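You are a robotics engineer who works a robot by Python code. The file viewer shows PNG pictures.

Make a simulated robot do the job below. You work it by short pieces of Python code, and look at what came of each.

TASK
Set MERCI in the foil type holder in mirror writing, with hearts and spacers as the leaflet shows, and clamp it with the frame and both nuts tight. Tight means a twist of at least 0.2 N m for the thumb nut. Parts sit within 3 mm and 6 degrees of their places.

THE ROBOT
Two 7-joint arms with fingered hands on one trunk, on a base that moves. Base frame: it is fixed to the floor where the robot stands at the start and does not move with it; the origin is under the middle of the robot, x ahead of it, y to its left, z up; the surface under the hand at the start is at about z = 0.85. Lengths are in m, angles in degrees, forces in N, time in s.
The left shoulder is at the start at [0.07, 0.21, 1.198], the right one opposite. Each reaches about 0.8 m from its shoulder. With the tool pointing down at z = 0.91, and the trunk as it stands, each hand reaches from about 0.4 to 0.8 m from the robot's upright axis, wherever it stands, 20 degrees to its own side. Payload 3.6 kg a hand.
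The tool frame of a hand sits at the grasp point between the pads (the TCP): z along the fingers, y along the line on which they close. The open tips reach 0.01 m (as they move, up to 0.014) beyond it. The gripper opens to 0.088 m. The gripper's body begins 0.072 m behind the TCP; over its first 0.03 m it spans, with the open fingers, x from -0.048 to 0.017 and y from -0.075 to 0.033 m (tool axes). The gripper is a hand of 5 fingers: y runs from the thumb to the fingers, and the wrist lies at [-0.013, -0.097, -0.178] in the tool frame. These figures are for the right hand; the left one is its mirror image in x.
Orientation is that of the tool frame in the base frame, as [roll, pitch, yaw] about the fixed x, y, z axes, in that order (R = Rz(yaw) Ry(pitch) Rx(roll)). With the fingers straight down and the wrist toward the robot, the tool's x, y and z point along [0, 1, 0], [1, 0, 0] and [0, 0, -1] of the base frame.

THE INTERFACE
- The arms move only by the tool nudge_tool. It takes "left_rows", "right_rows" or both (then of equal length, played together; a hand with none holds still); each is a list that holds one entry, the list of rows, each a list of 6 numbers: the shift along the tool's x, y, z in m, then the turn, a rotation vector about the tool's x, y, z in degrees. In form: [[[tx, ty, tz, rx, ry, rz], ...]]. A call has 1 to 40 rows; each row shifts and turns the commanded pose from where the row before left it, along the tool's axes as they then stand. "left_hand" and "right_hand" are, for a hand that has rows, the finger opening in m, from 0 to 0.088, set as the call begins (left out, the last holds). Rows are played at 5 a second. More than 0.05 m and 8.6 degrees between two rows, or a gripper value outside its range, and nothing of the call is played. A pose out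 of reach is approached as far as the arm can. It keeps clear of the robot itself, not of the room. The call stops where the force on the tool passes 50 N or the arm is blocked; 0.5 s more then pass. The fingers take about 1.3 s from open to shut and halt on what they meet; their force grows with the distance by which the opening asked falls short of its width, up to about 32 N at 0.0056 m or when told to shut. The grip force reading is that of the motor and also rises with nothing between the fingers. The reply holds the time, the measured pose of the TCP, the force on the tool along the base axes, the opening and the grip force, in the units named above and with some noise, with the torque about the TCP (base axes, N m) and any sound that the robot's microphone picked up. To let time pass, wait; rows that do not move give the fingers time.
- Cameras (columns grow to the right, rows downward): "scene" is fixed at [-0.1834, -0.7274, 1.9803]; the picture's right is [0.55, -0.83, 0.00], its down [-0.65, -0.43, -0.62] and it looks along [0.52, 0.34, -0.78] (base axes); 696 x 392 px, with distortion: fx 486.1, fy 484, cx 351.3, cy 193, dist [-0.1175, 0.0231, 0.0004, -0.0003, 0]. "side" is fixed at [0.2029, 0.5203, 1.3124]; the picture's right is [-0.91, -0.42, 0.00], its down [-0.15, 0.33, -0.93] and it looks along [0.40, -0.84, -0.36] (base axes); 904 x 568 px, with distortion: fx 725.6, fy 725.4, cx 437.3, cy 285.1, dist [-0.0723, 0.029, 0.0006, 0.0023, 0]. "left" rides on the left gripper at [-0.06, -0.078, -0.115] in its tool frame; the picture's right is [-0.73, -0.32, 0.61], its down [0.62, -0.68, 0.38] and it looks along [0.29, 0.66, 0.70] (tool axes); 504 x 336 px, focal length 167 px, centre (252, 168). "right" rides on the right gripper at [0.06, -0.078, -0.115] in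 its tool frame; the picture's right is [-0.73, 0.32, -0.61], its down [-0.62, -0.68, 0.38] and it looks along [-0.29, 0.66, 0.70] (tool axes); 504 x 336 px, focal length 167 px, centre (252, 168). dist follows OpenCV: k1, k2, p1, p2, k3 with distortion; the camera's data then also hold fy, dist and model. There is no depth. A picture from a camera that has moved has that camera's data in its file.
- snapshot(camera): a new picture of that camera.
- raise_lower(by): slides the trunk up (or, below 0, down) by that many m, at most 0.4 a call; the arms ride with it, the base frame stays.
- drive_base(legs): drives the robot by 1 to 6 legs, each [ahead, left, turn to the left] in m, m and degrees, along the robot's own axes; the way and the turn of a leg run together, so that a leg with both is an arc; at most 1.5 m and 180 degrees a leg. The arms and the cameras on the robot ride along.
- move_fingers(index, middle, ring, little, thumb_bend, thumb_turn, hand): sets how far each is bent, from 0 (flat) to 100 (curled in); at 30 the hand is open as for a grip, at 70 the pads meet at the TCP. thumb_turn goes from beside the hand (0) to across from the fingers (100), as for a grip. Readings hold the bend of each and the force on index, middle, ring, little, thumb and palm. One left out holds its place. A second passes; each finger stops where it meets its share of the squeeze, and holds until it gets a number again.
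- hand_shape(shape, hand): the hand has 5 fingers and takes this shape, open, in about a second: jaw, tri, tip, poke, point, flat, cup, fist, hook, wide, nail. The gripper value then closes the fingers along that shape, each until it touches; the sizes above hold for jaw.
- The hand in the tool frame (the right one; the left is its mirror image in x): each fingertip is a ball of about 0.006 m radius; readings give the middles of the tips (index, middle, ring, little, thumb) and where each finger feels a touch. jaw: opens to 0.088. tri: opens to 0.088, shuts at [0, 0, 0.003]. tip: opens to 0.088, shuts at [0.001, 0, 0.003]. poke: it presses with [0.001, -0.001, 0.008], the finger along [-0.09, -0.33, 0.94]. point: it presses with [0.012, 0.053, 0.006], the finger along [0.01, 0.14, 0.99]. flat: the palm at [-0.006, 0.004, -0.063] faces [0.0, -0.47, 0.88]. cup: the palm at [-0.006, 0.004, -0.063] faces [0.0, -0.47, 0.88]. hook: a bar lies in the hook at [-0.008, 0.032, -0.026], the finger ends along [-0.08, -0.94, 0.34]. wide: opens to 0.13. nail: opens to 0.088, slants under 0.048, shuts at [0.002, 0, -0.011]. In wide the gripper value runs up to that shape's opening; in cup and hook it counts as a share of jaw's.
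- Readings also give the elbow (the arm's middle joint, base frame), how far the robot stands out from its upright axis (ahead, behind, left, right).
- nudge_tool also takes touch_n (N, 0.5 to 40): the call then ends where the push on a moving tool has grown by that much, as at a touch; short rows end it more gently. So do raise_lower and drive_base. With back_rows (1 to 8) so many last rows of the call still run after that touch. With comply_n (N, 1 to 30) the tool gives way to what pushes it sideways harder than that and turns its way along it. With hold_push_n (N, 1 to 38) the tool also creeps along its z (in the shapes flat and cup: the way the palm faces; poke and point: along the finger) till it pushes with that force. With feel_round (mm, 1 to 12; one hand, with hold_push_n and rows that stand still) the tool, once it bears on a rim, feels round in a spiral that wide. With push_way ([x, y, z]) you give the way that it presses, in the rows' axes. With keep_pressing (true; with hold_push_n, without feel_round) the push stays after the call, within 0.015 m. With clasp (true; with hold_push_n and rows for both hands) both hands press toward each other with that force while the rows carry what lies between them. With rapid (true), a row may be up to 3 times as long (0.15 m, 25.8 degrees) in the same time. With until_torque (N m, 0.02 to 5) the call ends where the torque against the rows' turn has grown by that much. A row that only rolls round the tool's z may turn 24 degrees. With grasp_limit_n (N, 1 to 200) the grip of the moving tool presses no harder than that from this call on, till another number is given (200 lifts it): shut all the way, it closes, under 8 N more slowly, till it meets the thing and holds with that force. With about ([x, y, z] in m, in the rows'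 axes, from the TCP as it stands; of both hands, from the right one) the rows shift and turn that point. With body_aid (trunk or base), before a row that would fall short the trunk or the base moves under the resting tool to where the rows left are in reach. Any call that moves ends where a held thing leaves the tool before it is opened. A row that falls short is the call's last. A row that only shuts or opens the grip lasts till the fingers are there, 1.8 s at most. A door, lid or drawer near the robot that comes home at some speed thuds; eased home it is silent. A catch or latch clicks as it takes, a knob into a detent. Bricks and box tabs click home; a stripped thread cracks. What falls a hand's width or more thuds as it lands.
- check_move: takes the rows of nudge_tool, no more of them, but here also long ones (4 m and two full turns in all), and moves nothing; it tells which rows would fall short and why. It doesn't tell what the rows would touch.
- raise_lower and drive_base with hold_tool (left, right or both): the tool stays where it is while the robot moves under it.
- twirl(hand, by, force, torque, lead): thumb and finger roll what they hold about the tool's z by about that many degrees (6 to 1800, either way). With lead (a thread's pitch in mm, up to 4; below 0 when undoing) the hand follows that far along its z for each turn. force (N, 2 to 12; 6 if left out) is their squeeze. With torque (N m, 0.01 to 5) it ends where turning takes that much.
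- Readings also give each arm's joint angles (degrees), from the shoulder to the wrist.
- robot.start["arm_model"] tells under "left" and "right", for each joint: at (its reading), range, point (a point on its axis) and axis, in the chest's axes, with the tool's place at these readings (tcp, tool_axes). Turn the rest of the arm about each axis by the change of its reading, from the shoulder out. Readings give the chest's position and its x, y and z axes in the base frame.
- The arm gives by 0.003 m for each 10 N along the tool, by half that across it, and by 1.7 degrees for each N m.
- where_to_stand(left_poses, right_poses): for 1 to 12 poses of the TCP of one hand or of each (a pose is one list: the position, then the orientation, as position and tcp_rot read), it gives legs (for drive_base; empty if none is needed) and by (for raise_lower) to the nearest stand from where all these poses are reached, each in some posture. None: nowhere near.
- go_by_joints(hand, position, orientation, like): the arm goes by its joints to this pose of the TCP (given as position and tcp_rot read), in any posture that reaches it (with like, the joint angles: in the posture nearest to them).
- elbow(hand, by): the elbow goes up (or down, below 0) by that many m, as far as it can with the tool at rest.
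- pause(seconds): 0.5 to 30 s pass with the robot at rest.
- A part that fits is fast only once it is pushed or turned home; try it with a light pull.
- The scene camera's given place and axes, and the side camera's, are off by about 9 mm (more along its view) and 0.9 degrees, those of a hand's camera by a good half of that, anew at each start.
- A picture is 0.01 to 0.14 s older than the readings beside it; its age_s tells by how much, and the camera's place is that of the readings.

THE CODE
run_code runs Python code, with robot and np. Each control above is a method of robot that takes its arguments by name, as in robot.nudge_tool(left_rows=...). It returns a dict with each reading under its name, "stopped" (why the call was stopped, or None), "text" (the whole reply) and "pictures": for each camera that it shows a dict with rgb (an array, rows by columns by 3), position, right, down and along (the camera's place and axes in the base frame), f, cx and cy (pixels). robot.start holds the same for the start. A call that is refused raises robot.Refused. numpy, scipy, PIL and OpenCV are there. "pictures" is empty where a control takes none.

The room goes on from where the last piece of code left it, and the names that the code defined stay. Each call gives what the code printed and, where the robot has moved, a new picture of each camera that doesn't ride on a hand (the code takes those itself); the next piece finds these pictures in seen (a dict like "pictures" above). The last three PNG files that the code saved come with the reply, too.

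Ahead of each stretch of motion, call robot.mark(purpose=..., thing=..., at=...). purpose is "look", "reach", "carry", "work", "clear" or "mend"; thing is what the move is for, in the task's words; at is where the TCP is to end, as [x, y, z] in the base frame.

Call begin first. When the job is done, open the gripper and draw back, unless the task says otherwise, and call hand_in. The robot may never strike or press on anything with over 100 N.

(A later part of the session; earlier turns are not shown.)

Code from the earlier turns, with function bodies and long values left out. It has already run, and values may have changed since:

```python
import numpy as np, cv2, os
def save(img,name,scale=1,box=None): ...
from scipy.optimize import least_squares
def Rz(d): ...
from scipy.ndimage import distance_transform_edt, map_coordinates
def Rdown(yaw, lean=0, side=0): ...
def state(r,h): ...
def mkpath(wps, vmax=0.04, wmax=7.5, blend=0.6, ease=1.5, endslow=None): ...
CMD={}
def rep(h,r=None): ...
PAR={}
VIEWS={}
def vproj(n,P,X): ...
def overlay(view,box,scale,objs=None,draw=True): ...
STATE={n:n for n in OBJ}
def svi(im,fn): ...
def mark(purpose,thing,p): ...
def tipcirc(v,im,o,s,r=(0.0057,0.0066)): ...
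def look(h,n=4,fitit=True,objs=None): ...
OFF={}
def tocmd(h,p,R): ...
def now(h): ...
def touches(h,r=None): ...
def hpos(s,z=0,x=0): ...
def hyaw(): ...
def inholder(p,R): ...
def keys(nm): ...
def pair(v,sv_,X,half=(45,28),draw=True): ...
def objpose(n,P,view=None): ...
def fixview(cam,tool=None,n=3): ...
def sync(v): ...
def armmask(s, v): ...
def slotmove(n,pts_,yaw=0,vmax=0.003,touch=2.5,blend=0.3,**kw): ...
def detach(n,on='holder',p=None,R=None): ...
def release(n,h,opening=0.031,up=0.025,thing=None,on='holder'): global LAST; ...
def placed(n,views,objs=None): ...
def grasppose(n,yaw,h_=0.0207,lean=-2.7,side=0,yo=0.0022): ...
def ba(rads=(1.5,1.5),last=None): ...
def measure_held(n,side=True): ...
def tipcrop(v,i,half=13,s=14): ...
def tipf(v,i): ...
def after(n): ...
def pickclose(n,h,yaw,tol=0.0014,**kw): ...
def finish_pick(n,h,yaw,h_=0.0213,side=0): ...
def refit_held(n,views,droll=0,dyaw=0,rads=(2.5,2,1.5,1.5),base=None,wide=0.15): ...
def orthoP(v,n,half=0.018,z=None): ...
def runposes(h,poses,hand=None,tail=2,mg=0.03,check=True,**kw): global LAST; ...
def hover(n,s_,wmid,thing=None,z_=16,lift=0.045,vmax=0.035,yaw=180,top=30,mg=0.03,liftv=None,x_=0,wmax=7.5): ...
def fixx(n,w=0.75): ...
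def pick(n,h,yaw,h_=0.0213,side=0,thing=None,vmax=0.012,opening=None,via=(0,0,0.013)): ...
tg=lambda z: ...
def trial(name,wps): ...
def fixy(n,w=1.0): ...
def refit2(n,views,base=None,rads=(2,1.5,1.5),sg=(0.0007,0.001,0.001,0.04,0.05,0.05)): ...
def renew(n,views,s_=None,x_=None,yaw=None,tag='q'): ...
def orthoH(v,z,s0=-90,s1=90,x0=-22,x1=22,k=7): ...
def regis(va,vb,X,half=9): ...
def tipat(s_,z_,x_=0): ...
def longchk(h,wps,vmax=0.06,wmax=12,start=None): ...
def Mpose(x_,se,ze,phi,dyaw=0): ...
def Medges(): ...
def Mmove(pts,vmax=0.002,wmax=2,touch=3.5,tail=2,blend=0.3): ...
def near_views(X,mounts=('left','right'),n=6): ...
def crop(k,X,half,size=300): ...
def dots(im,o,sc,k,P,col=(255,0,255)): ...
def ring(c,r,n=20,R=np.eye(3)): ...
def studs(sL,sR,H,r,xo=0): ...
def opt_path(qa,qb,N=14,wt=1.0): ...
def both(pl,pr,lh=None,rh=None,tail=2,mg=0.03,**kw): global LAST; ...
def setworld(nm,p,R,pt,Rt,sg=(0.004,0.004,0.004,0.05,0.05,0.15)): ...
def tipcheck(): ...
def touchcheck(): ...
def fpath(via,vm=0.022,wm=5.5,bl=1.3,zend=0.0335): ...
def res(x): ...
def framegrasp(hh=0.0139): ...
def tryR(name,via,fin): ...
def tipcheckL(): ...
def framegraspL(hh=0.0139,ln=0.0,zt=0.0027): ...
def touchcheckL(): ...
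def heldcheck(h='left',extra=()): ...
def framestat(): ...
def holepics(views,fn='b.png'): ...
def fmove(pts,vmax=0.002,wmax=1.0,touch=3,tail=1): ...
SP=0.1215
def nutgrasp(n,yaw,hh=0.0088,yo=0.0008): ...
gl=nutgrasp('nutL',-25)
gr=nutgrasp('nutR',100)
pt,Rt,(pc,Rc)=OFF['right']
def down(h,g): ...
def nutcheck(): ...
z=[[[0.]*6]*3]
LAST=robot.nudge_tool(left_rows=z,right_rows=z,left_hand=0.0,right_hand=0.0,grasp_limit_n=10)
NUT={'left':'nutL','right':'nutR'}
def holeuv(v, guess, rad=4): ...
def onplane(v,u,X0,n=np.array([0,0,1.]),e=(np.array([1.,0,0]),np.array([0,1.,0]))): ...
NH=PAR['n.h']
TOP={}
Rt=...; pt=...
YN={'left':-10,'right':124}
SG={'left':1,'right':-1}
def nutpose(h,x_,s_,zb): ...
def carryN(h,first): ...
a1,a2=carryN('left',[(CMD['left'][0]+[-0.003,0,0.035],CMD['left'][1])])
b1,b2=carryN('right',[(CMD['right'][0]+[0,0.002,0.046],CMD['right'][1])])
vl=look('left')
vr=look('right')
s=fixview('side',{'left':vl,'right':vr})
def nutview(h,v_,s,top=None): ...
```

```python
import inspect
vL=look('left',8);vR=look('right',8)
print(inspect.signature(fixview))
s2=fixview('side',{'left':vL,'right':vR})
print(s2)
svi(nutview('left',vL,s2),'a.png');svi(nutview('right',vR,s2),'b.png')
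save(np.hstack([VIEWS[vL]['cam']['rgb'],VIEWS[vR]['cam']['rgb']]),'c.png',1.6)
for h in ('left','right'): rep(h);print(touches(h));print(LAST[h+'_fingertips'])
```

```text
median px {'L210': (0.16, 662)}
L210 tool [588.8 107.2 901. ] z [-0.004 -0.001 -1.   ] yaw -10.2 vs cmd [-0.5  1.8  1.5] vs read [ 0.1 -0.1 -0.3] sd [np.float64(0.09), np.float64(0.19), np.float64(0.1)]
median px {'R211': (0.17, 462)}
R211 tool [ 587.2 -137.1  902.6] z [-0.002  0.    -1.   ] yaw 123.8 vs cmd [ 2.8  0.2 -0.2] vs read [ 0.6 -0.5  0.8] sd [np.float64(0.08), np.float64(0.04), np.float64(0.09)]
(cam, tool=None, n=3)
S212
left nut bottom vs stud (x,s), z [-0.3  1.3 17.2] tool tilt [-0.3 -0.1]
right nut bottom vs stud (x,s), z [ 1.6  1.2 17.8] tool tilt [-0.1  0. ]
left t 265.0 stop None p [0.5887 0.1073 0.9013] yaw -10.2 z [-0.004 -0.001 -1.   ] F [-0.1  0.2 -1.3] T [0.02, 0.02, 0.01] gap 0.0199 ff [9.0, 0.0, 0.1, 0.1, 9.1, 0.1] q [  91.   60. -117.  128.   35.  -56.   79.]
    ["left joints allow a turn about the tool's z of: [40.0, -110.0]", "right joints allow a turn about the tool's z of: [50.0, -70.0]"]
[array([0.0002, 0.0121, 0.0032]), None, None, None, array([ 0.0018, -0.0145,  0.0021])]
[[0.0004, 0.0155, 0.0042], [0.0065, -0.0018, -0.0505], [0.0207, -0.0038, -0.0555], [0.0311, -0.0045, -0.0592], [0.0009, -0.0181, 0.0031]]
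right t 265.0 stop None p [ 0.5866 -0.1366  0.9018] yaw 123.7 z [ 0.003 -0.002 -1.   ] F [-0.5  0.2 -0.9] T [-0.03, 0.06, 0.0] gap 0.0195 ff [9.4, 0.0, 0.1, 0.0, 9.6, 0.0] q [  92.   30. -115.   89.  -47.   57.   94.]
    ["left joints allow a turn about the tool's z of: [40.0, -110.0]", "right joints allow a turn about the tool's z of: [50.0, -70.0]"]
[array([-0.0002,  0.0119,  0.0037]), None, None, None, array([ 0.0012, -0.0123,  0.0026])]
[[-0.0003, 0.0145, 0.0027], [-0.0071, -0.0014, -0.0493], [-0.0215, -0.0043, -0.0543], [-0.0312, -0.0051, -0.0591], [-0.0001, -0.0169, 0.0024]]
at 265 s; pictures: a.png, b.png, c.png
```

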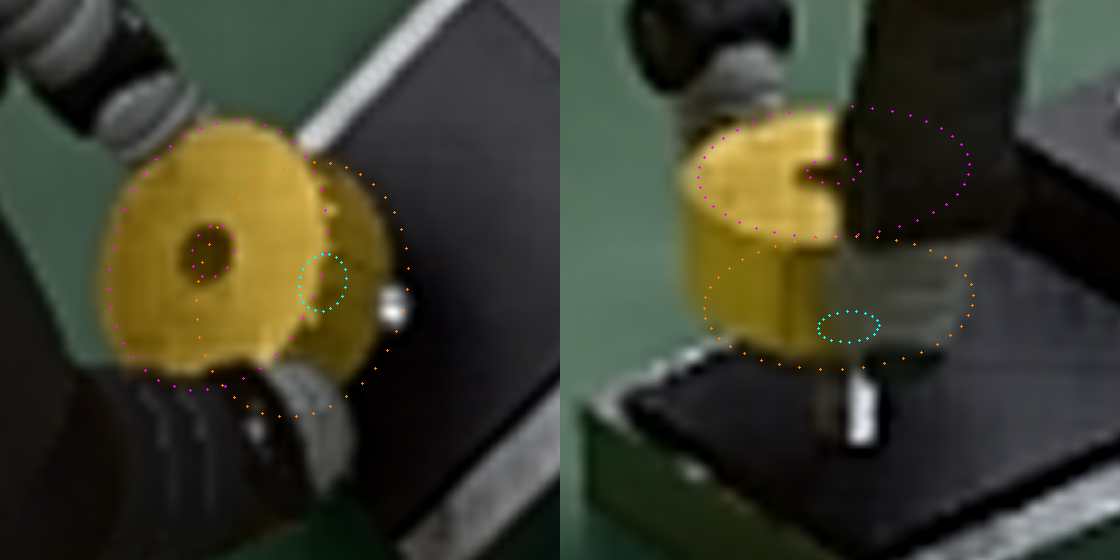

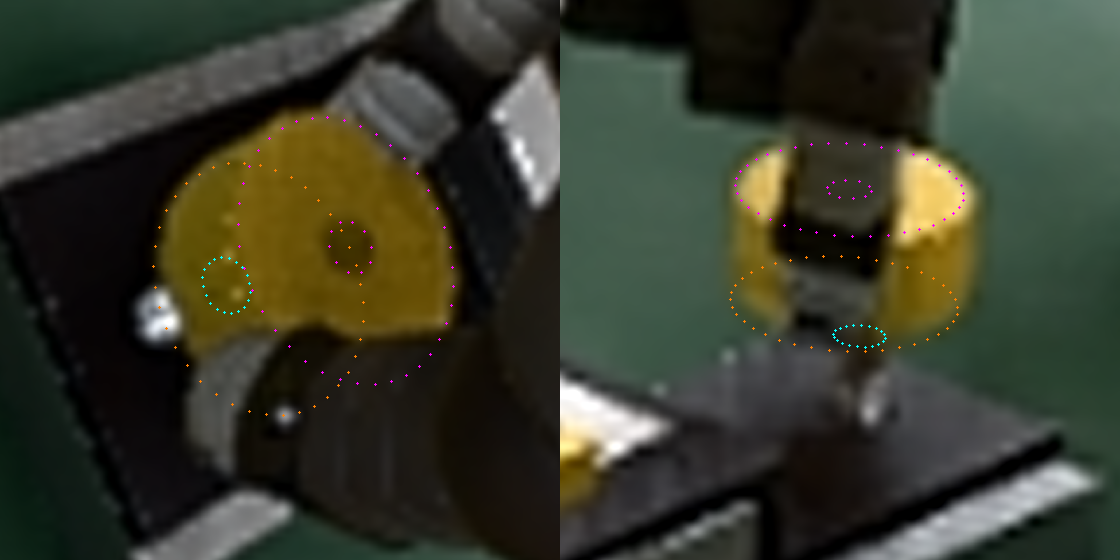

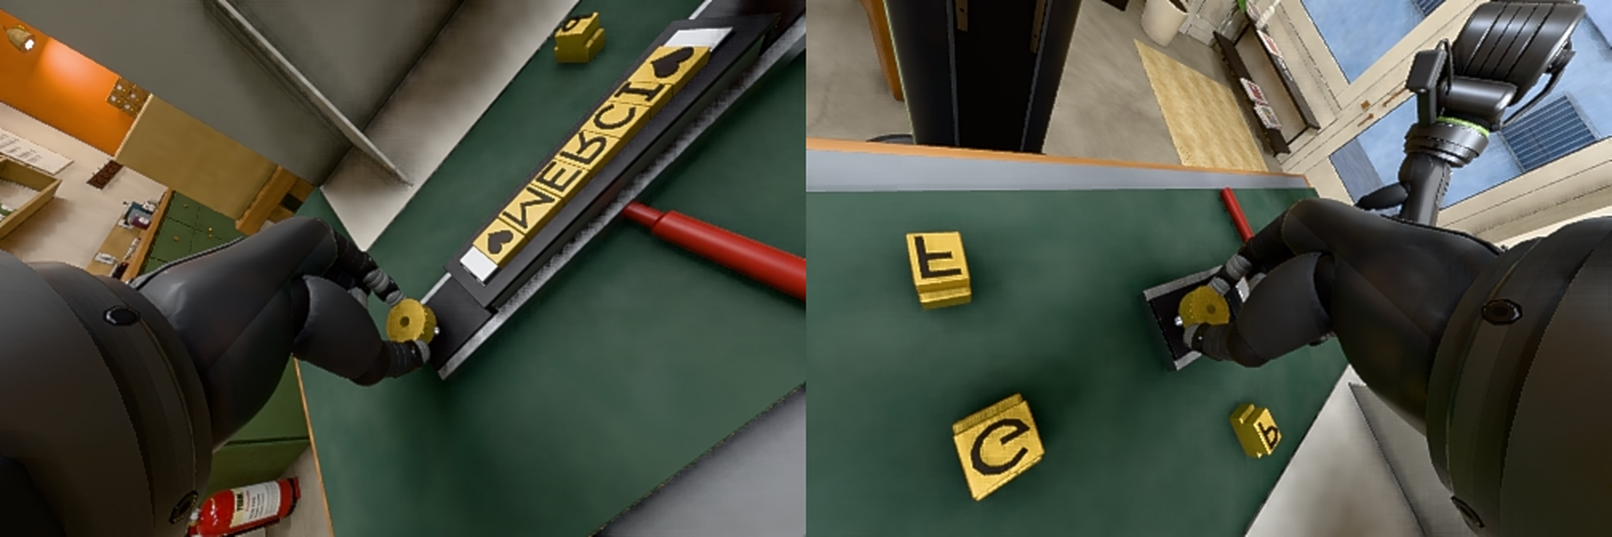

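```python
from scipy.spatial import ConvexHull
def edgepts(k,X,half,angs,size=560):
    im,o,sc=crop(k,X,half,size);f=im.astype(float)
    y=f[...,0]-f[...,2]*0.9   # yellowness
    m=(f[...,0]>f[...,2]+35)&(f[...,0]>f[...,1])
    n,lab=cv2.connectedComponents(m.astype(np.uint8))
    return im,o,sc,y
def sil(k,c,Rn,r,H):
    P=np.array(ring(c,r,72,Rn)+ring(c+Rn[:,2]*H,r,72,Rn));u=vproj(k,PAR,P);hh=ConvexHull(u);return hh.equations
def rays(k,X,half,cen,angs,rmin=60,rmax=220):
    im,o,sc,y=edgepts(k,X,half,angs);out=[]
    for a in np.radians(angs):
        t=np.arange(rmin,rmax,0.5);px=cen[0]+t*np.cos(a);py=cen[1]+t*np.sin(a)
        v=map_coordinates(y,[py,px],order=1)
        idx=np.where(v>40)[0]
        if len(idx)==0: continue
        # first exit
        j=idx[0]
        while j+1<len(v) and v[j+1]>40: j+=1
        vin=np.median(v[max(j-50,0):max(j-24,1)]);vout=np.median(v[min(j+24,len(v)-2):min(j+44,len(v))]);th=(vin+vout)/2
        jj=max(j-40,0)
        while jj+1<len(v) and v[jj+1]>th: jj+=1
        out.append([px[jj],py[jj]])
    out=np.array(out)
    for p in out: cv2.circle(im,(int(p[0]),int(p[1])),2,(255,0,0),-1)
    return out/sc+o,im,o,sc
E={}
for h,v_ in (('left',vL),('right',vR)):
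    pt,Rt=now(h);X=pt+Rt@TOP[h]-[0,0,0.012]
    if h=='left':
        a=rays(v_,X,30,(245,265),list(range(160,221,6))+list(range(258,290,6))+list(range(-45,10,6))+list(range(25,45,6)))
        b=rays(s2,X,24,(200,250),list(range(110,235,6))+[290,296],rmin=20)
    else:
        a=rays(v_,X,30,(305,255),list(range(-30,20,6))+list(range(175,275,6))+[145,150])
        b1=rays(s2,X,24,(200,240),list(range(140,270,10)),rmin=2,rmax=120)
        b2=rays(s2,X,24,(370,240),list(range(-90,80,10)),rmin=2,rmax=130)
        b=(np.vstack([b1[0],b2[0]]),np.maximum(b1[1],b2[1]),b1[2],b1[3])
    E[h]=(a,b)
svi(np.hstack([E['left'][0][1],E['left'][1][1]]),'a.png');svi(np.hstack([E['right'][0][1],E['right'][1][1]]),'b.png')
```

```text
at 265 s; pictures: a.png, b.png
```

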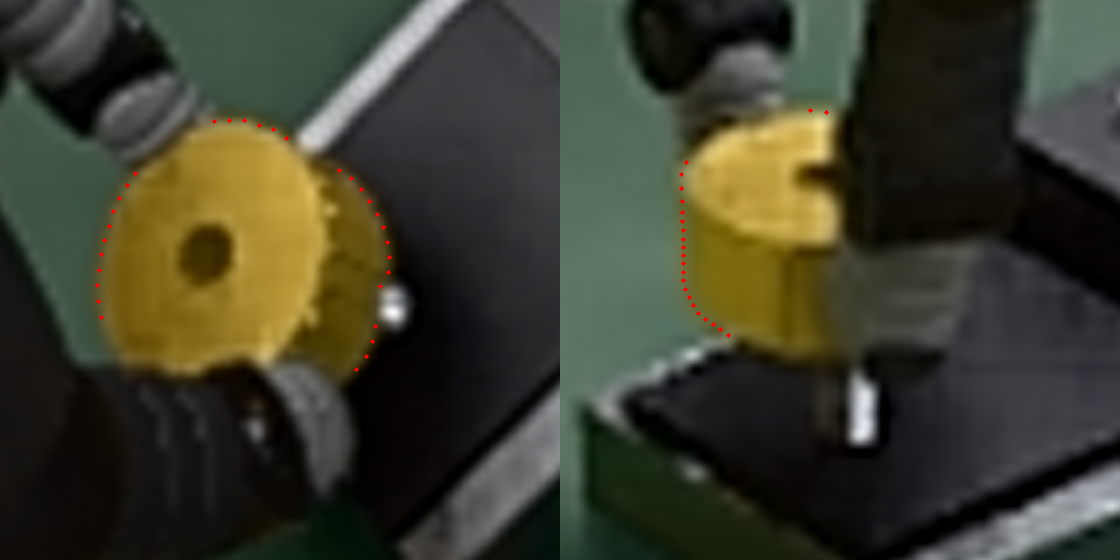

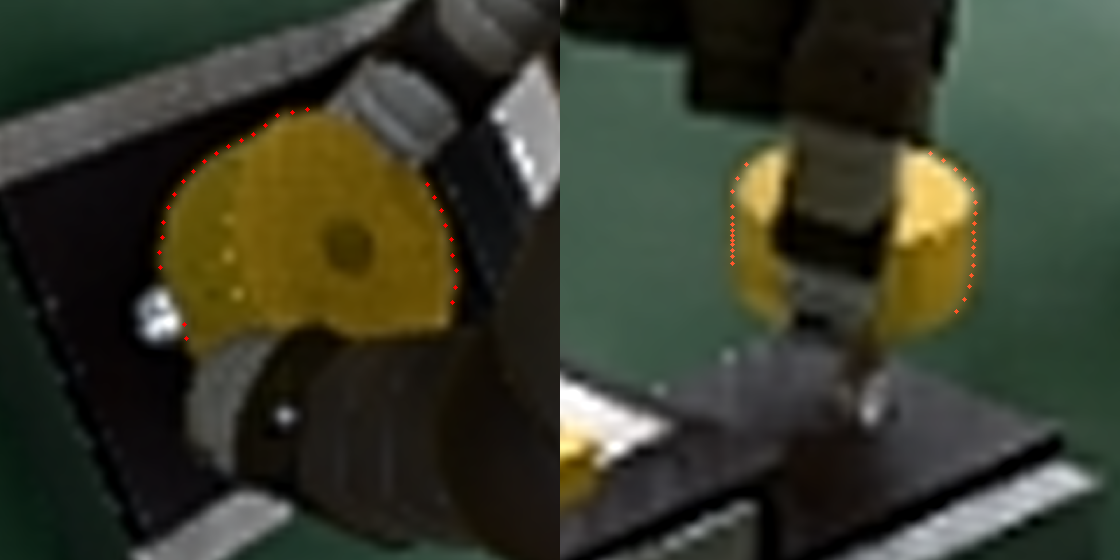

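```python
from scipy.spatial.transform import Rotation as Rot_
def fitnut(tilt=False,Hfix=None):
    hu={h:holeuv(v_,now(h)[0]+now(h)[1]@TOP[h]) for h,v_ in (('left',vL),('right',vR))}
    def unpack(p,h):
        i=0 if h=='left' else 5;pt,Rt=now(h)
        Rn=Rt@Rot_.from_rotvec([p[i+3],p[i+4],0]).as_matrix()
        return pt+Rt@(p[i:i+3]/1000),Rn
    def res(p):
        out=[]
        for h,v_ in (('left',vL),('right',vR)):
            c,Rn=unpack(p,h)
            for k,e in ((v_,E[h][0][0]),(s2,E[h][1][0])):
                eq=sil(k,c,Rn,p[10]/1000,p[11]/1000);out+=list((e@eq[:,:2].T+eq[:,2]).max(1))
            out+=list(3*(vproj(v_,PAR,np.array([c]))[0]-hu[h]))
        w=3 if tilt else 300
        out+=list(w*p[[3,4,8,9]])
        if Hfix: out.append(10*(p[11]-Hfix))
        return np.array(out)
    p0=np.r_[TOP['left']*1000,0,0,TOP['right']*1000,0,0,13.5,14.3]
    o=least_squares(res,p0,loss='soft_l1',f_scale=0.3);p=o.x
    print('rms',np.sqrt(np.mean(o.fun**2)).round(2),'r,H',p[10:].round(2))
    R_={}
    for h,i in (('left',0),('right',5)):
        c,Rn=unpack(p,h);b=c+Rn[:,2]*p[11]/1000
        print(h,'TOP',p[i:i+3].round(2),'tilt',np.degrees(p[i+3:i+5]).round(1),'bottom vs stud',((Rz(hyaw()).T@(b-hpos(SG[h]*SP)))*1000).round(2),'top',((Rz(hyaw()).T@(c-hpos(SG[h]*SP)))*1000).round(2))
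        R_[h]=p[i:i+3]/1000
    return R_,p
fitnut();fitnut(True);fitnut(True,14.0);fitnut(False,14.0)
```

```text
rms 0.2 r,H [13.85 11.29]
left TOP [-0.67 -1.06 -2.89] tilt [0. 0.] bottom vs stud [ 0.25  2.32 20.06] top [ 0.3   2.33 31.35]
right TOP [ 0.73 -0.51 -2.52] tilt [-0.  0.] bottom vs stud [ 1.27  0.66 21.22] top [ 1.29  0.66 32.51]
rms 0.19 r,H [13.81 11.44]
left TOP [-0.81 -1.   -2.89] tilt [0.8 1.9] bottom vs stud [ 0.19  2.56 19.91] top [ 0.33  2.19 31.35]
right TOP [ 0.68 -0.54 -2.55] tilt [-0.6  0.4] bottom vs stud [ 1.18  0.71 21.1 ] top [ 1.34  0.66 32.54]
rms 0.76 r,H [13.48 13.29]
left TOP [-0.83 -0.63 -3.37] tilt [2.2 2.4] bottom vs stud [ 0.24  2.72 18.57] top [ 0.7   2.1  31.83]
right TOP [ 0.74 -0.29 -2.83] tilt [-1. -0.] bottom vs stud [ 1.01  1.02 19.54] top [ 1.15  0.83 32.82]
rms 0.75 r,H [13.45 13.31]
left TOP [-0.54 -0.78 -3.31] tilt [0. 0.] bottom vs stud [ 0.54  2.39 18.46] top [ 0.6   2.41 31.77]
right TOP [ 0.74 -0.1  -2.83] tilt [-0. -0.] bottom vs stud [ 1.03  0.99 19.51] top [ 1.05  0.99 32.82]
at 265 s; pictures: none, as the robot has not moved
```

```python
T_,p_=fitnut(True)
for h in T_: TOP[h]=T_[h]
tg={h:tocmd(h,*nutpose(h,0,0,15.3)) for h in ('left','right')}
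for h in tg: print(h,((tg[h][0]-CMD[h][0])*1000).round(2))
mark('carry','thumb nuts',nutpose('left',0,0,15.3)[0])
def lin(h,t,n):
    p0,R0=CMD[h];rv=Rot_.from_matrix(t[1]@R0.T).as_rotvec()
    return [(p0+(t[0]-p0)*(i+1)/n,Rot_.from_rotvec(rv*(i+1)/n).as_matrix()@R0) for i in range(n)]
both(lin('left',tg['left'],2),lin('right',tg['right'],2),tail=2)
vL=look('left',6);vR=look('right',6);s2=fixview('side',{'left':vL,'right':vR})
svi(nutview('left',vL,s2),'a.png');svi(nutview('right',vR,s2),'b.png')
```

```text
rms 0.19 r,H [13.81 11.44]
left TOP [-0.81 -1.   -2.89] tilt [0.8 1.9] bottom vs stud [ 0.19  2.56 19.91] top [ 0.33  2.19 31.35]
right TOP [ 0.68 -0.54 -2.55] tilt [-0.6  0.4] bottom vs stud [ 1.18  0.71 21.1 ] top [ 1.34  0.66 32.54]
left [-0.34 -2.18 -1.51]
right [-1.34 -0.65 -2.71]
min clear 0.11 at 1 of 4 max err 0.0001 q end [  90.   59. -117.  128.   34.  -57.   81.]
min clear 0.059 at 0 of 4 max err 0.0 q end [  92.   30. -115.   89.  -47.   57.   93.]
left t 266.1 stop None p [0.5881 0.1047 0.9003] yaw -9.7 z [ 0.001 -0.007 -1.   ] F [ 0.5  0.7 -1.6] T [0.02, 0.01, 0.0] gap 0.0199 ff [8.8, 0.1, 0.0, 0.1, 8.8, 0.1] q [  91.   60. -117.  128.   34.  -56.   80.]
    ["left joints allow a turn about the tool's z of: [40.0, -110.0]", "right joints allow a turn about the tool's z of: [50.0, -70.0]"]
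right t 266.1 stop None p [ 0.5849 -0.1383  0.8982] yaw 123.7 z [ 0.003 -0.002 -1.   ] F [ 0.9  0.  -0.8] T [0.0, -0.01, -0.01] gap 0.0195 ff [9.6, 0.0, 0.1, 0.1, 9.5, 0.0] q [  92.   30. -115.   89.  -47.   56.   94.]
    ["left joints allow a turn about the tool's z of: [40.0, -110.0]", "right joints allow a turn about the tool's z of: [50.0, -70.0]"]
median px {'L213': (0.16, 650)}
L213 tool [588.9 106.  900.2] z [ 0.001 -0.007 -1.   ] yaw -9.7 vs cmd [-0.1  2.8  2.2] vs read [ 0.7  1.3 -0.1] sd [np.float64(0.09), np.float64(0.18), np.float64(0.1)]
median px {'R214': (0.16, 427)}
R214 tool [ 585.5 -138.1  899. ] z [-0.001 -0.    -1.   ] yaw 123.8 vs cmd [ 2.5 -0.2 -1. ] vs read [0.6 0.2 0.8] sd [np.float64(0.08), np.float64(0.04), np.float64(0.09)]
left nut bottom vs stud (x,s), z [ 0.4  0.9 16. ] tool tilt [ 0.1 -0.4]
right nut bottom vs stud (x,s), z [-0.3 -0.4 14.5] tool tilt [-0.1 -0. ]
at 266 s; pictures: scene, side, a.png, b.png
```

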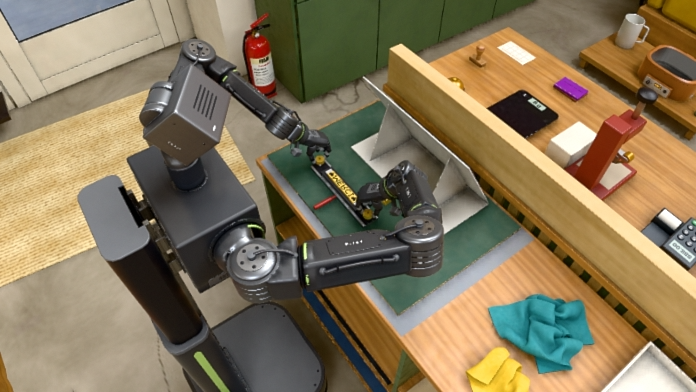

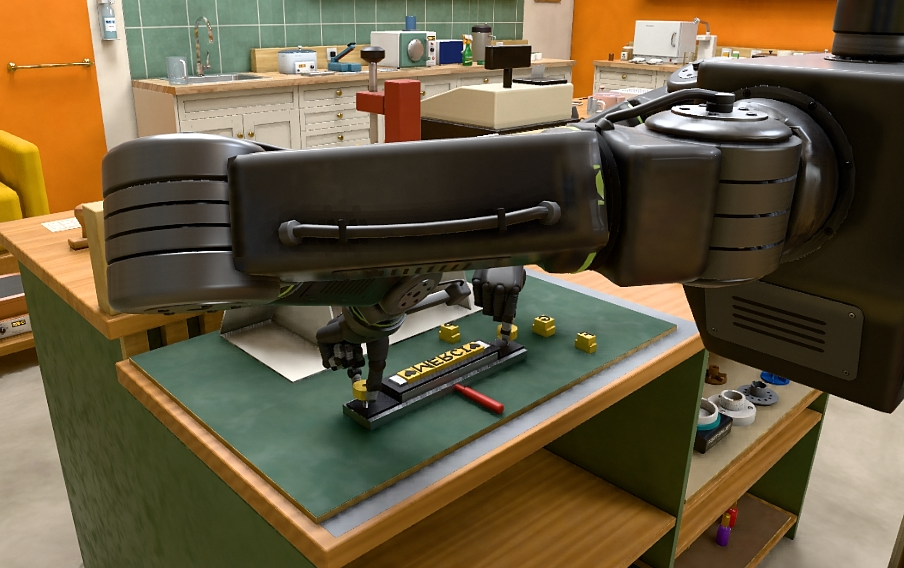

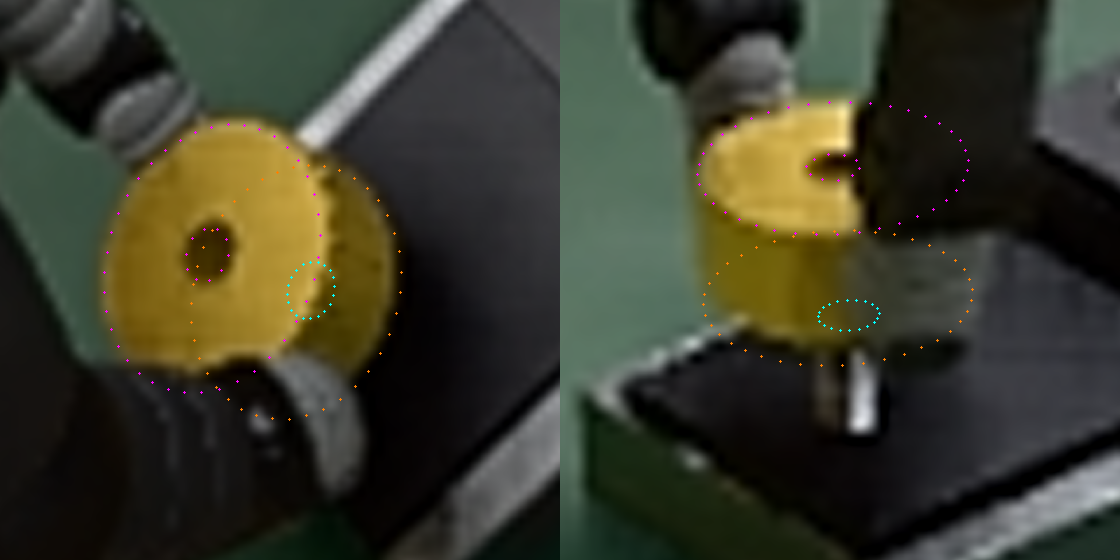

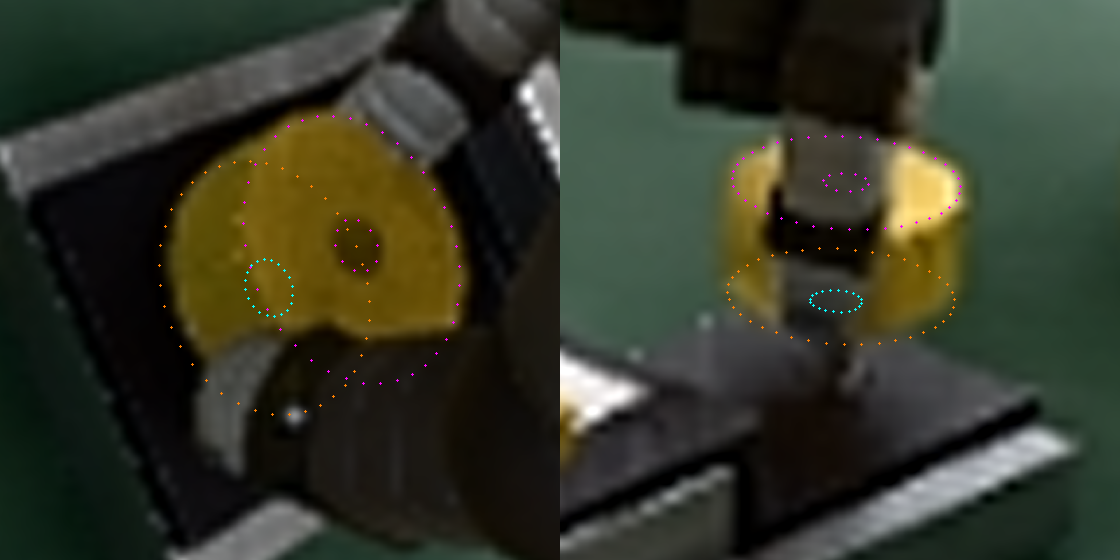

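```python
def dH(x,s,z): return hpos(s/1000,z/1000,x/1000)-hpos(0,0,0)
pl=[(CMD['left'][0]+dH(-0.3,-0.9,-1.5-0.8*i),CMD['left'][1]) for i in range(8)]
pr=[(CMD['right'][0]+dH(0.15,0.2,-0.1-0.8*i),CMD['right'][1]) for i in range(8)]
mark('carry','thumb nuts',nutpose('left',0,0,12)[0])
both(pl,pr,tail=0,touch_n=2.5)
vL=look('left',6);vR=look('right',6);s2=fixview('side',{'left':vL,'right':vR})
svi(nutview('left',vL,s2),'a.png');svi(nutview('right',vR,s2),'b.png')
for h in ('left','right'): print(touches(h))
```

```text
min clear 0.108 at 7 of 8 max err 0.0001 q end [  89.   58. -117.  127.   32.  -57.   82.]
min clear 0.06 at 0 of 8 max err 0.0 q end [  91.   30. -115.   88.  -47.   57.   93.]
left t 267.6 stop stopped in row 5 (left hand): the force on the tool changed by as much as was asked; the commanded pose now lies on the row's line, as far along as the tool got p [0.5864 0.1039 0.8987] yaw -9.7 z [ 0.001 -0.007 -1.   ] F [ 1.1 -0.7  0.3] T [-0.01, -0.02, 0.03] gap 0.0194 ff [8.8, 0.0, 0.1, 0.0, 8.4, 0.0] q [  90.   60. -116.  128.   34.  -57.   81.]
    ["left joints allow a turn about the tool's z of: [40.0, -110.0]", "right joints allow a turn about the tool's z of: [50.0, -70.0]", "stopped in row 5 (left hand): the force on the tool changed by as much as was asked; the commanded pose now lies on the row's line, as far along as the tool got"]
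right t 267.6 stop stopped in row 5 (left hand): the force on the tool changed by as much as was asked; the commanded pose now lies on the row's line, as far along as the tool got p [ 0.5843 -0.1378  0.8957] yaw 123.7 z [ 0.003 -0.002 -1.   ] F [ 0.8 -0.5 -2.3] T [-0.01, 0.02, -0.02] gap 0.0193 ff [9.3, 0.1, 0.0, 0.0, 9.4, 0.0] q [  92.   30. -115.   89.  -47.   56.   94.]
    ["left joints allow a turn about the tool's z of: [40.0, -110.0]", "right joints allow a turn about the tool's z of: [50.0, -70.0]", "stopped in row 5 (left hand): the force on the tool changed by as much as was asked; the commanded pose now lies on the row's line, as far along as the tool got"]
median px {'L216': (0.16, 630)}
L216 tool [587.5 104.2 898.3] z [ 0.001 -0.007 -1.   ] yaw -9.7 vs cmd [ 1.1  0.3 -0.4] vs read [ 1.1  0.3 -0.4] sd [np.float64(0.09), np.float64(0.2), np.float64(0.1)]
median px {'R217': (0.17, 428)}
R217 tool [ 585.  -137.7  897.1] z [-0.001  0.    -1.   ] yaw 123.8 vs cmd [0.8 0.1 1.4] vs read [0.8 0.1 1.4] sd [np.float64(0.07), np.float64(0.04), np.float64(0.09)]
left nut bottom vs stud (x,s), z [-1.  -0.9 14.1] tool tilt [ 0.1 -0.4]
right nut bottom vs stud (x,s), z [-0.8  0.1 12.5] tool tilt [-0.  0.]
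[array([0.0002, 0.0122, 0.0031]), None, None, None, array([ 0.0006, -0.0131,  0.0014])]
[array([0.0007, 0.0124, 0.003 ]), None, None, None, array([ 0.0004, -0.0135,  0.0033])]
at 268 s; pictures: scene, side, a.png, b.png
```

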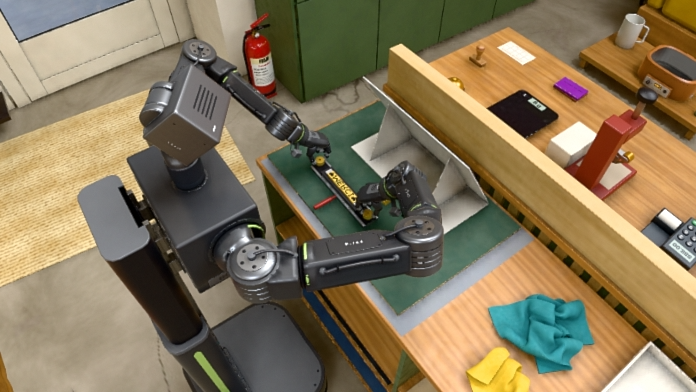

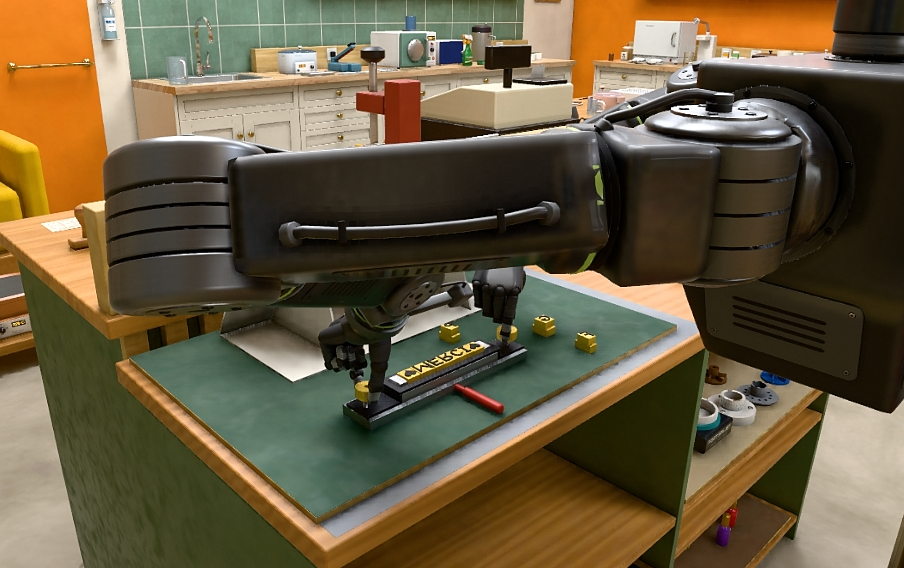

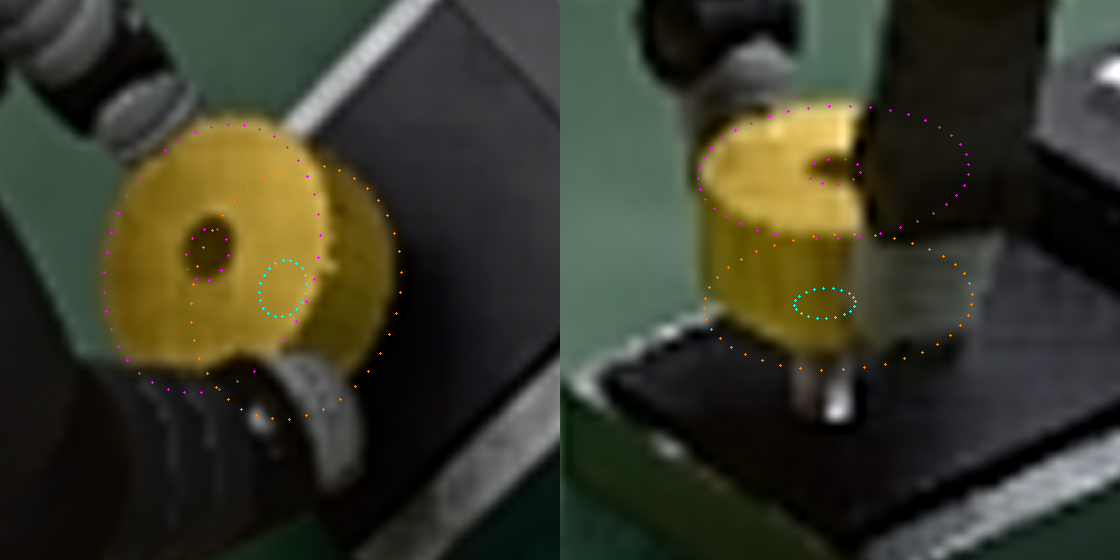

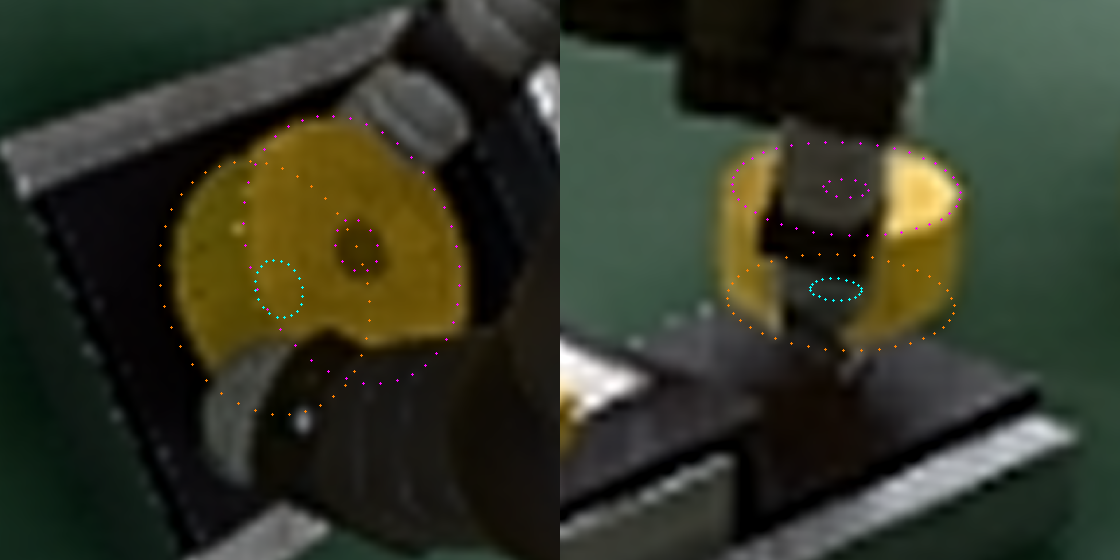

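```python
mark('work','thumb nuts',nutpose('left',0,0,12)[0])
pl=[(CMD['left'][0]+dH(0.6,0.3,0),CMD['left'][1])]
pr=[(CMD['right'][0]+dH(0.4,0,0),CMD['right'][1])]
both(pl,pr,tail=5,hold_push_n=3.5)
print(LAST['text'])
for h in ('left','right'): CMD[h]=state(LAST,h)
vL=look('left',6);vR=look('right',6);s2=fixview('side',{'left':vL,'right':vR})
svi(nutview('left',vL,s2),'a.png');svi(nutview('right',vR,s2),'b.png')
for h in ('left','right'): print(touches(h))
```

```text
min clear 0.113 at 0 of 6 max err 0.0 q end [  90.   59. -116.  128.   34.  -57.   81.]
min clear 0.061 at 0 of 6 max err 0.0 q end [  91.   30. -115.   88.  -47.   57.   93.]
left t 269.3 stop None p [0.5881 0.1047 0.8937] yaw -9.6 z [ 0.001 -0.007 -1.   ] F [ 1.2  1.9 -1.7] T [-0.03, -0.02, 0.01] gap 0.0187 ff [9.1, 0.1, 0.0, 0.0, 8.0, 0.1] q [  89.   60. -117.  128.   32.  -56.   81.]
    ["left joints allow a turn about the tool's z of: [40.0, -110.0]", "right joints allow a turn about the tool's z of: [50.0, -70.0]"]
right t 269.3 stop None p [ 0.5854 -0.1376  0.8919] yaw 123.7 z [ 0.003 -0.002 -1.   ] F [-1.  -3.1  4.2] T [-0.02, 0.02, 0.01] gap 0.0197 ff [9.1, 0.0, 0.0, 0.0, 11.2, 0.1] q [  91.   30. -115.   88.  -47.   56.   93.]
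    ["left joints allow a turn about the tool's z of: [40.0, -110.0]", "right joints allow a turn about the tool's z of: [50.0, -70.0]"]
clock: 269.3
left_position: [0.5866, -0.113, 0.8937]
left_tcp_rot: [179.9, 0.4, 59.4]
left_wrist_force: [1.8, 1.3, -1.7]
left_mean force: [0.63, 0.73, -0.69]
left_wrist_torque: [-0.03, -0.02, 0.01]
left_finger_gap: 0.0187
left_grasp_force: 9.9
left_shape: tip
left_bend: [61.0, 100.0, 100.0, 100.0, 61.0, 100.0]
left_finger forces: [9.1, 0.1, 0.0, 0.0, 8.0, 0.1]
left_fingertips: [[0.0004, 0.0155, 0.0042], [0.0065, -0.0018, -0.0505], [0.0207, -0.0038, -0.0555], [0.0311, -0.0045, -0.0592], [0.0006, -0.0168, 0.0028]]
left_touch: [[0.0, 0.0117, 0.0032], -, -, -, [0.0013, -0.0133, 0.0021]]
left_joint angles: [89.3, 59.6, -116.6, 127.6, 32.5, -56.2, 80.9]
left_elbow: [0.4911, 0.2196, 1.1856]
right_position: [0.4972, -0.3383, 0.8919]
right_tcp_rot: [-179.8, 0.1, -167.3]
right_wrist_force: [-2.0, -2.5, 4.2]
right_mean force: [-0.86, -1.22, 0.9]
right_wrist_torque: [-0.02, 0.02, 0.01]
right_finger_gap: 0.0197
right_grasp_force: 9.7
right_shape: tip
right_bend: [62.0, 100.0, 100.0, 100.0, 61.0, 100.0]
right_finger forces: [9.1, 0.0, 0.0, 0.0, 11.2, 0.1]
right_fingertips: [[0.0002, 0.0141, 0.0027], [-0.0071, -0.0014, -0.0493], [-0.0215, -0.0043, -0.0543], [-0.0312, -0.0051, -0.0591], [0.0001, -0.0176, 0.0037]]
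right_touch: [[0.0003, 0.0111, 0.002], -, -, -, [0.0001, -0.0139, 0.0025]]
right_joint angles: [90.9, 29.6, -115.0, 88.2, -47.2, 56.1, 93.3]
right_elbow: [0.2966, -0.5638, 1.1926]
left joints allow a turn about the tool's z of: [40.0, -110.0]
right joints allow a turn about the tool's z of: [50.0, -70.0]
trunk travel left (down, up): [-0.735, 0.205]
robot x, y, heading: [0.0921, -0.1253, -21.1]
stands out: [0.577, 0.267, 0.532, 0.415]
chest position: [0.0966, -0.1234, 1.1982]
chest axes: [[0.9329, -0.3601, -0.0028], [0.3601, 0.9329, -0.0004], [0.0027, -0.0006, 1.0]]
median px {'L219': (0.16, 645)}
L219 tool [588.3 105.2 892.9] z [ 0.002 -0.007 -1.   ] yaw -9.7 vs cmd [ 0.1  0.4 -0.8] vs read [ 0.1  0.4 -0.8] sd [np.float64(0.09), np.float64(0.13), np.float64(0.1)]
median px {'R220': (0.16, 428)}
R220 tool [ 585.4 -137.5  892.5] z [-0.  0. -1.] yaw 123.8 vs cmd [-0.   0.1  0.6] vs read [-0.   0.1  0.6] sd [np.float64(0.07), np.float64(0.03), np.float64(0.08)]
left nut bottom vs stud (x,s), z [-0.2  0.   8.7] tool tilt [ 0.1 -0.4]
right nut bottom vs stud (x,s), z [-0.5  0.2  8. ] tool tilt [-0.  0.]
[array([0.    , 0.0117, 0.0032]), None, None, None, array([ 0.0013, -0.0133,  0.0021])]
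[array([0.0003, 0.0111, 0.002 ]), None, None, None, array([ 0.0001, -0.0139,  0.0025])]
at 269 s; pictures: scene, side, a.png, b.png
```

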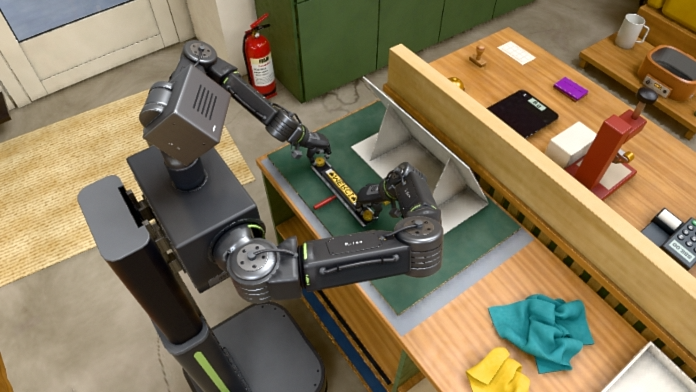

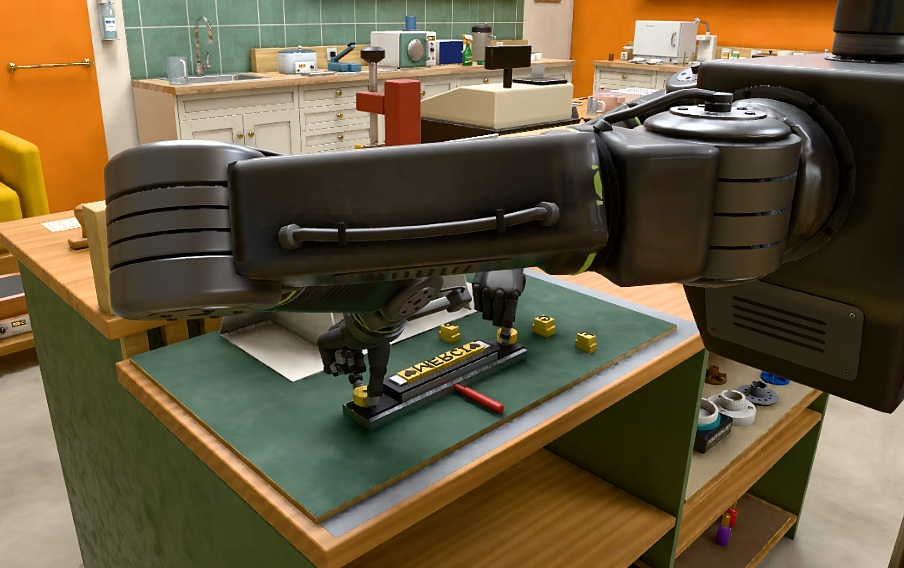

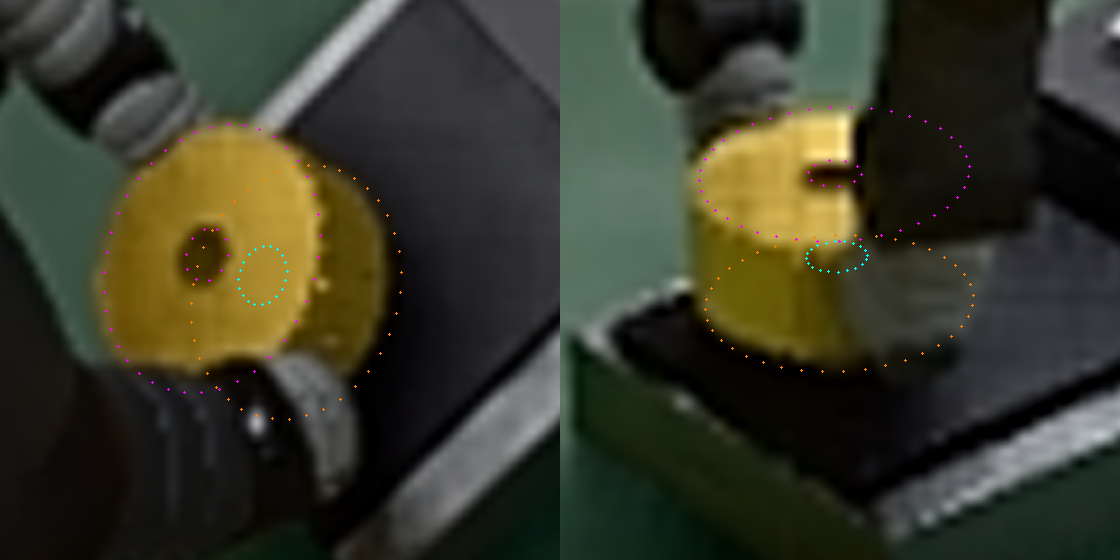

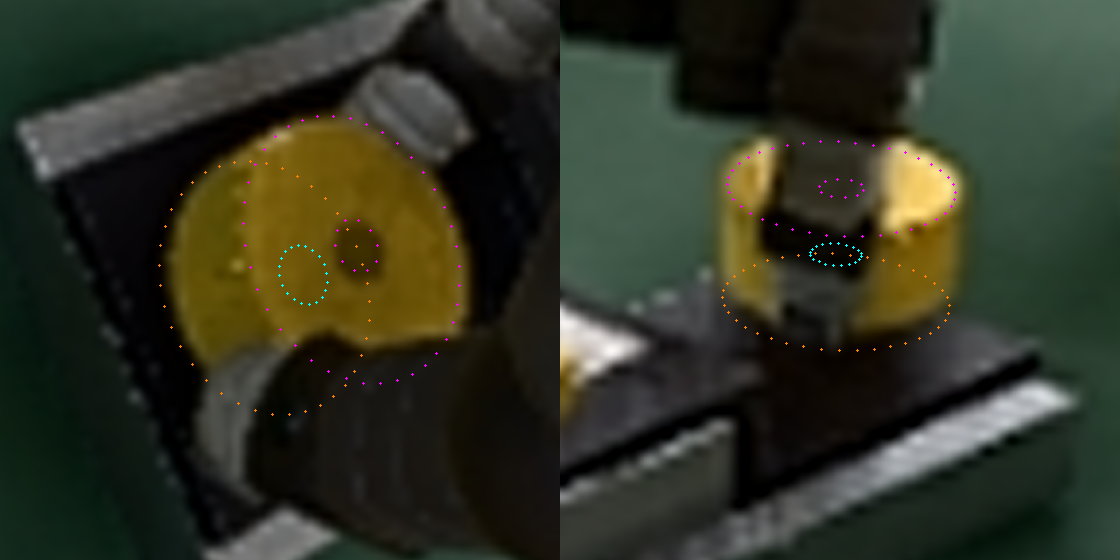

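```python
mark('work','left thumb nut',nutpose('left',0,0,8)[0])
LAST=robot.nudge_tool(left_rows=[[[0.]*6]*4],hold_push_n=3.5)
rep('left');rep('right');print(LAST['left_mean force'])
CMD['left']=state(LAST,'left')
vL=look('left',6);s2=fixview('side',{'left':vL,'right':vR})
svi(nutview('left',vL,s2),'a.png')
print(touches('left'))
```

```text
left t 270.2 stop None p [0.5888 0.104  0.8925] yaw -9.7 z [ 0.001 -0.007 -1.   ] F [-0.   1.7  3.1] T [-0.01, 0.0, 0.01] gap 0.0194 ff [8.7, 0.1, 0.0, 0.1, 9.3, 0.0] q [  89.   60. -116.  127.   32.  -56.   81.]
    ["left joints allow a turn about the tool's z of: [40.0, -110.0]"]
right t 270.2 stop None p [ 0.5852 -0.1376  0.8919] yaw 123.7 z [ 0.005 -0.001 -1.   ] F [-0.  -2.2  3.9] T [-0.04, 0.0, 0.01] gap 0.0197 ff [8.7, 0.0, 0.1, 0.0, 10.6, 0.0] q [  91.   30. -115.   88.  -47.   56.   93.]
    ["left joints allow a turn about the tool's z of: [40.0, -110.0]"]
[0.63, 1.77, 1.73]
median px {'L222': (0.15, 639)}
L222 tool [588.4 105.  892.2] z [ 0.002 -0.007 -1.   ] yaw -9.7 vs cmd [-0.4  1.  -0.3] vs read [-0.4  1.  -0.3] sd [np.float64(0.09), np.float64(0.13), np.float64(0.1)]
left nut bottom vs stud (x,s), z [-0.1 -0.1  8. ] tool tilt [ 0.1 -0.4]
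[array([0.    , 0.0121, 0.0034]), None, None, None, array([ 0.0013, -0.0124,  0.0031])]
at 270 s; pictures: scene, side, a.png
```

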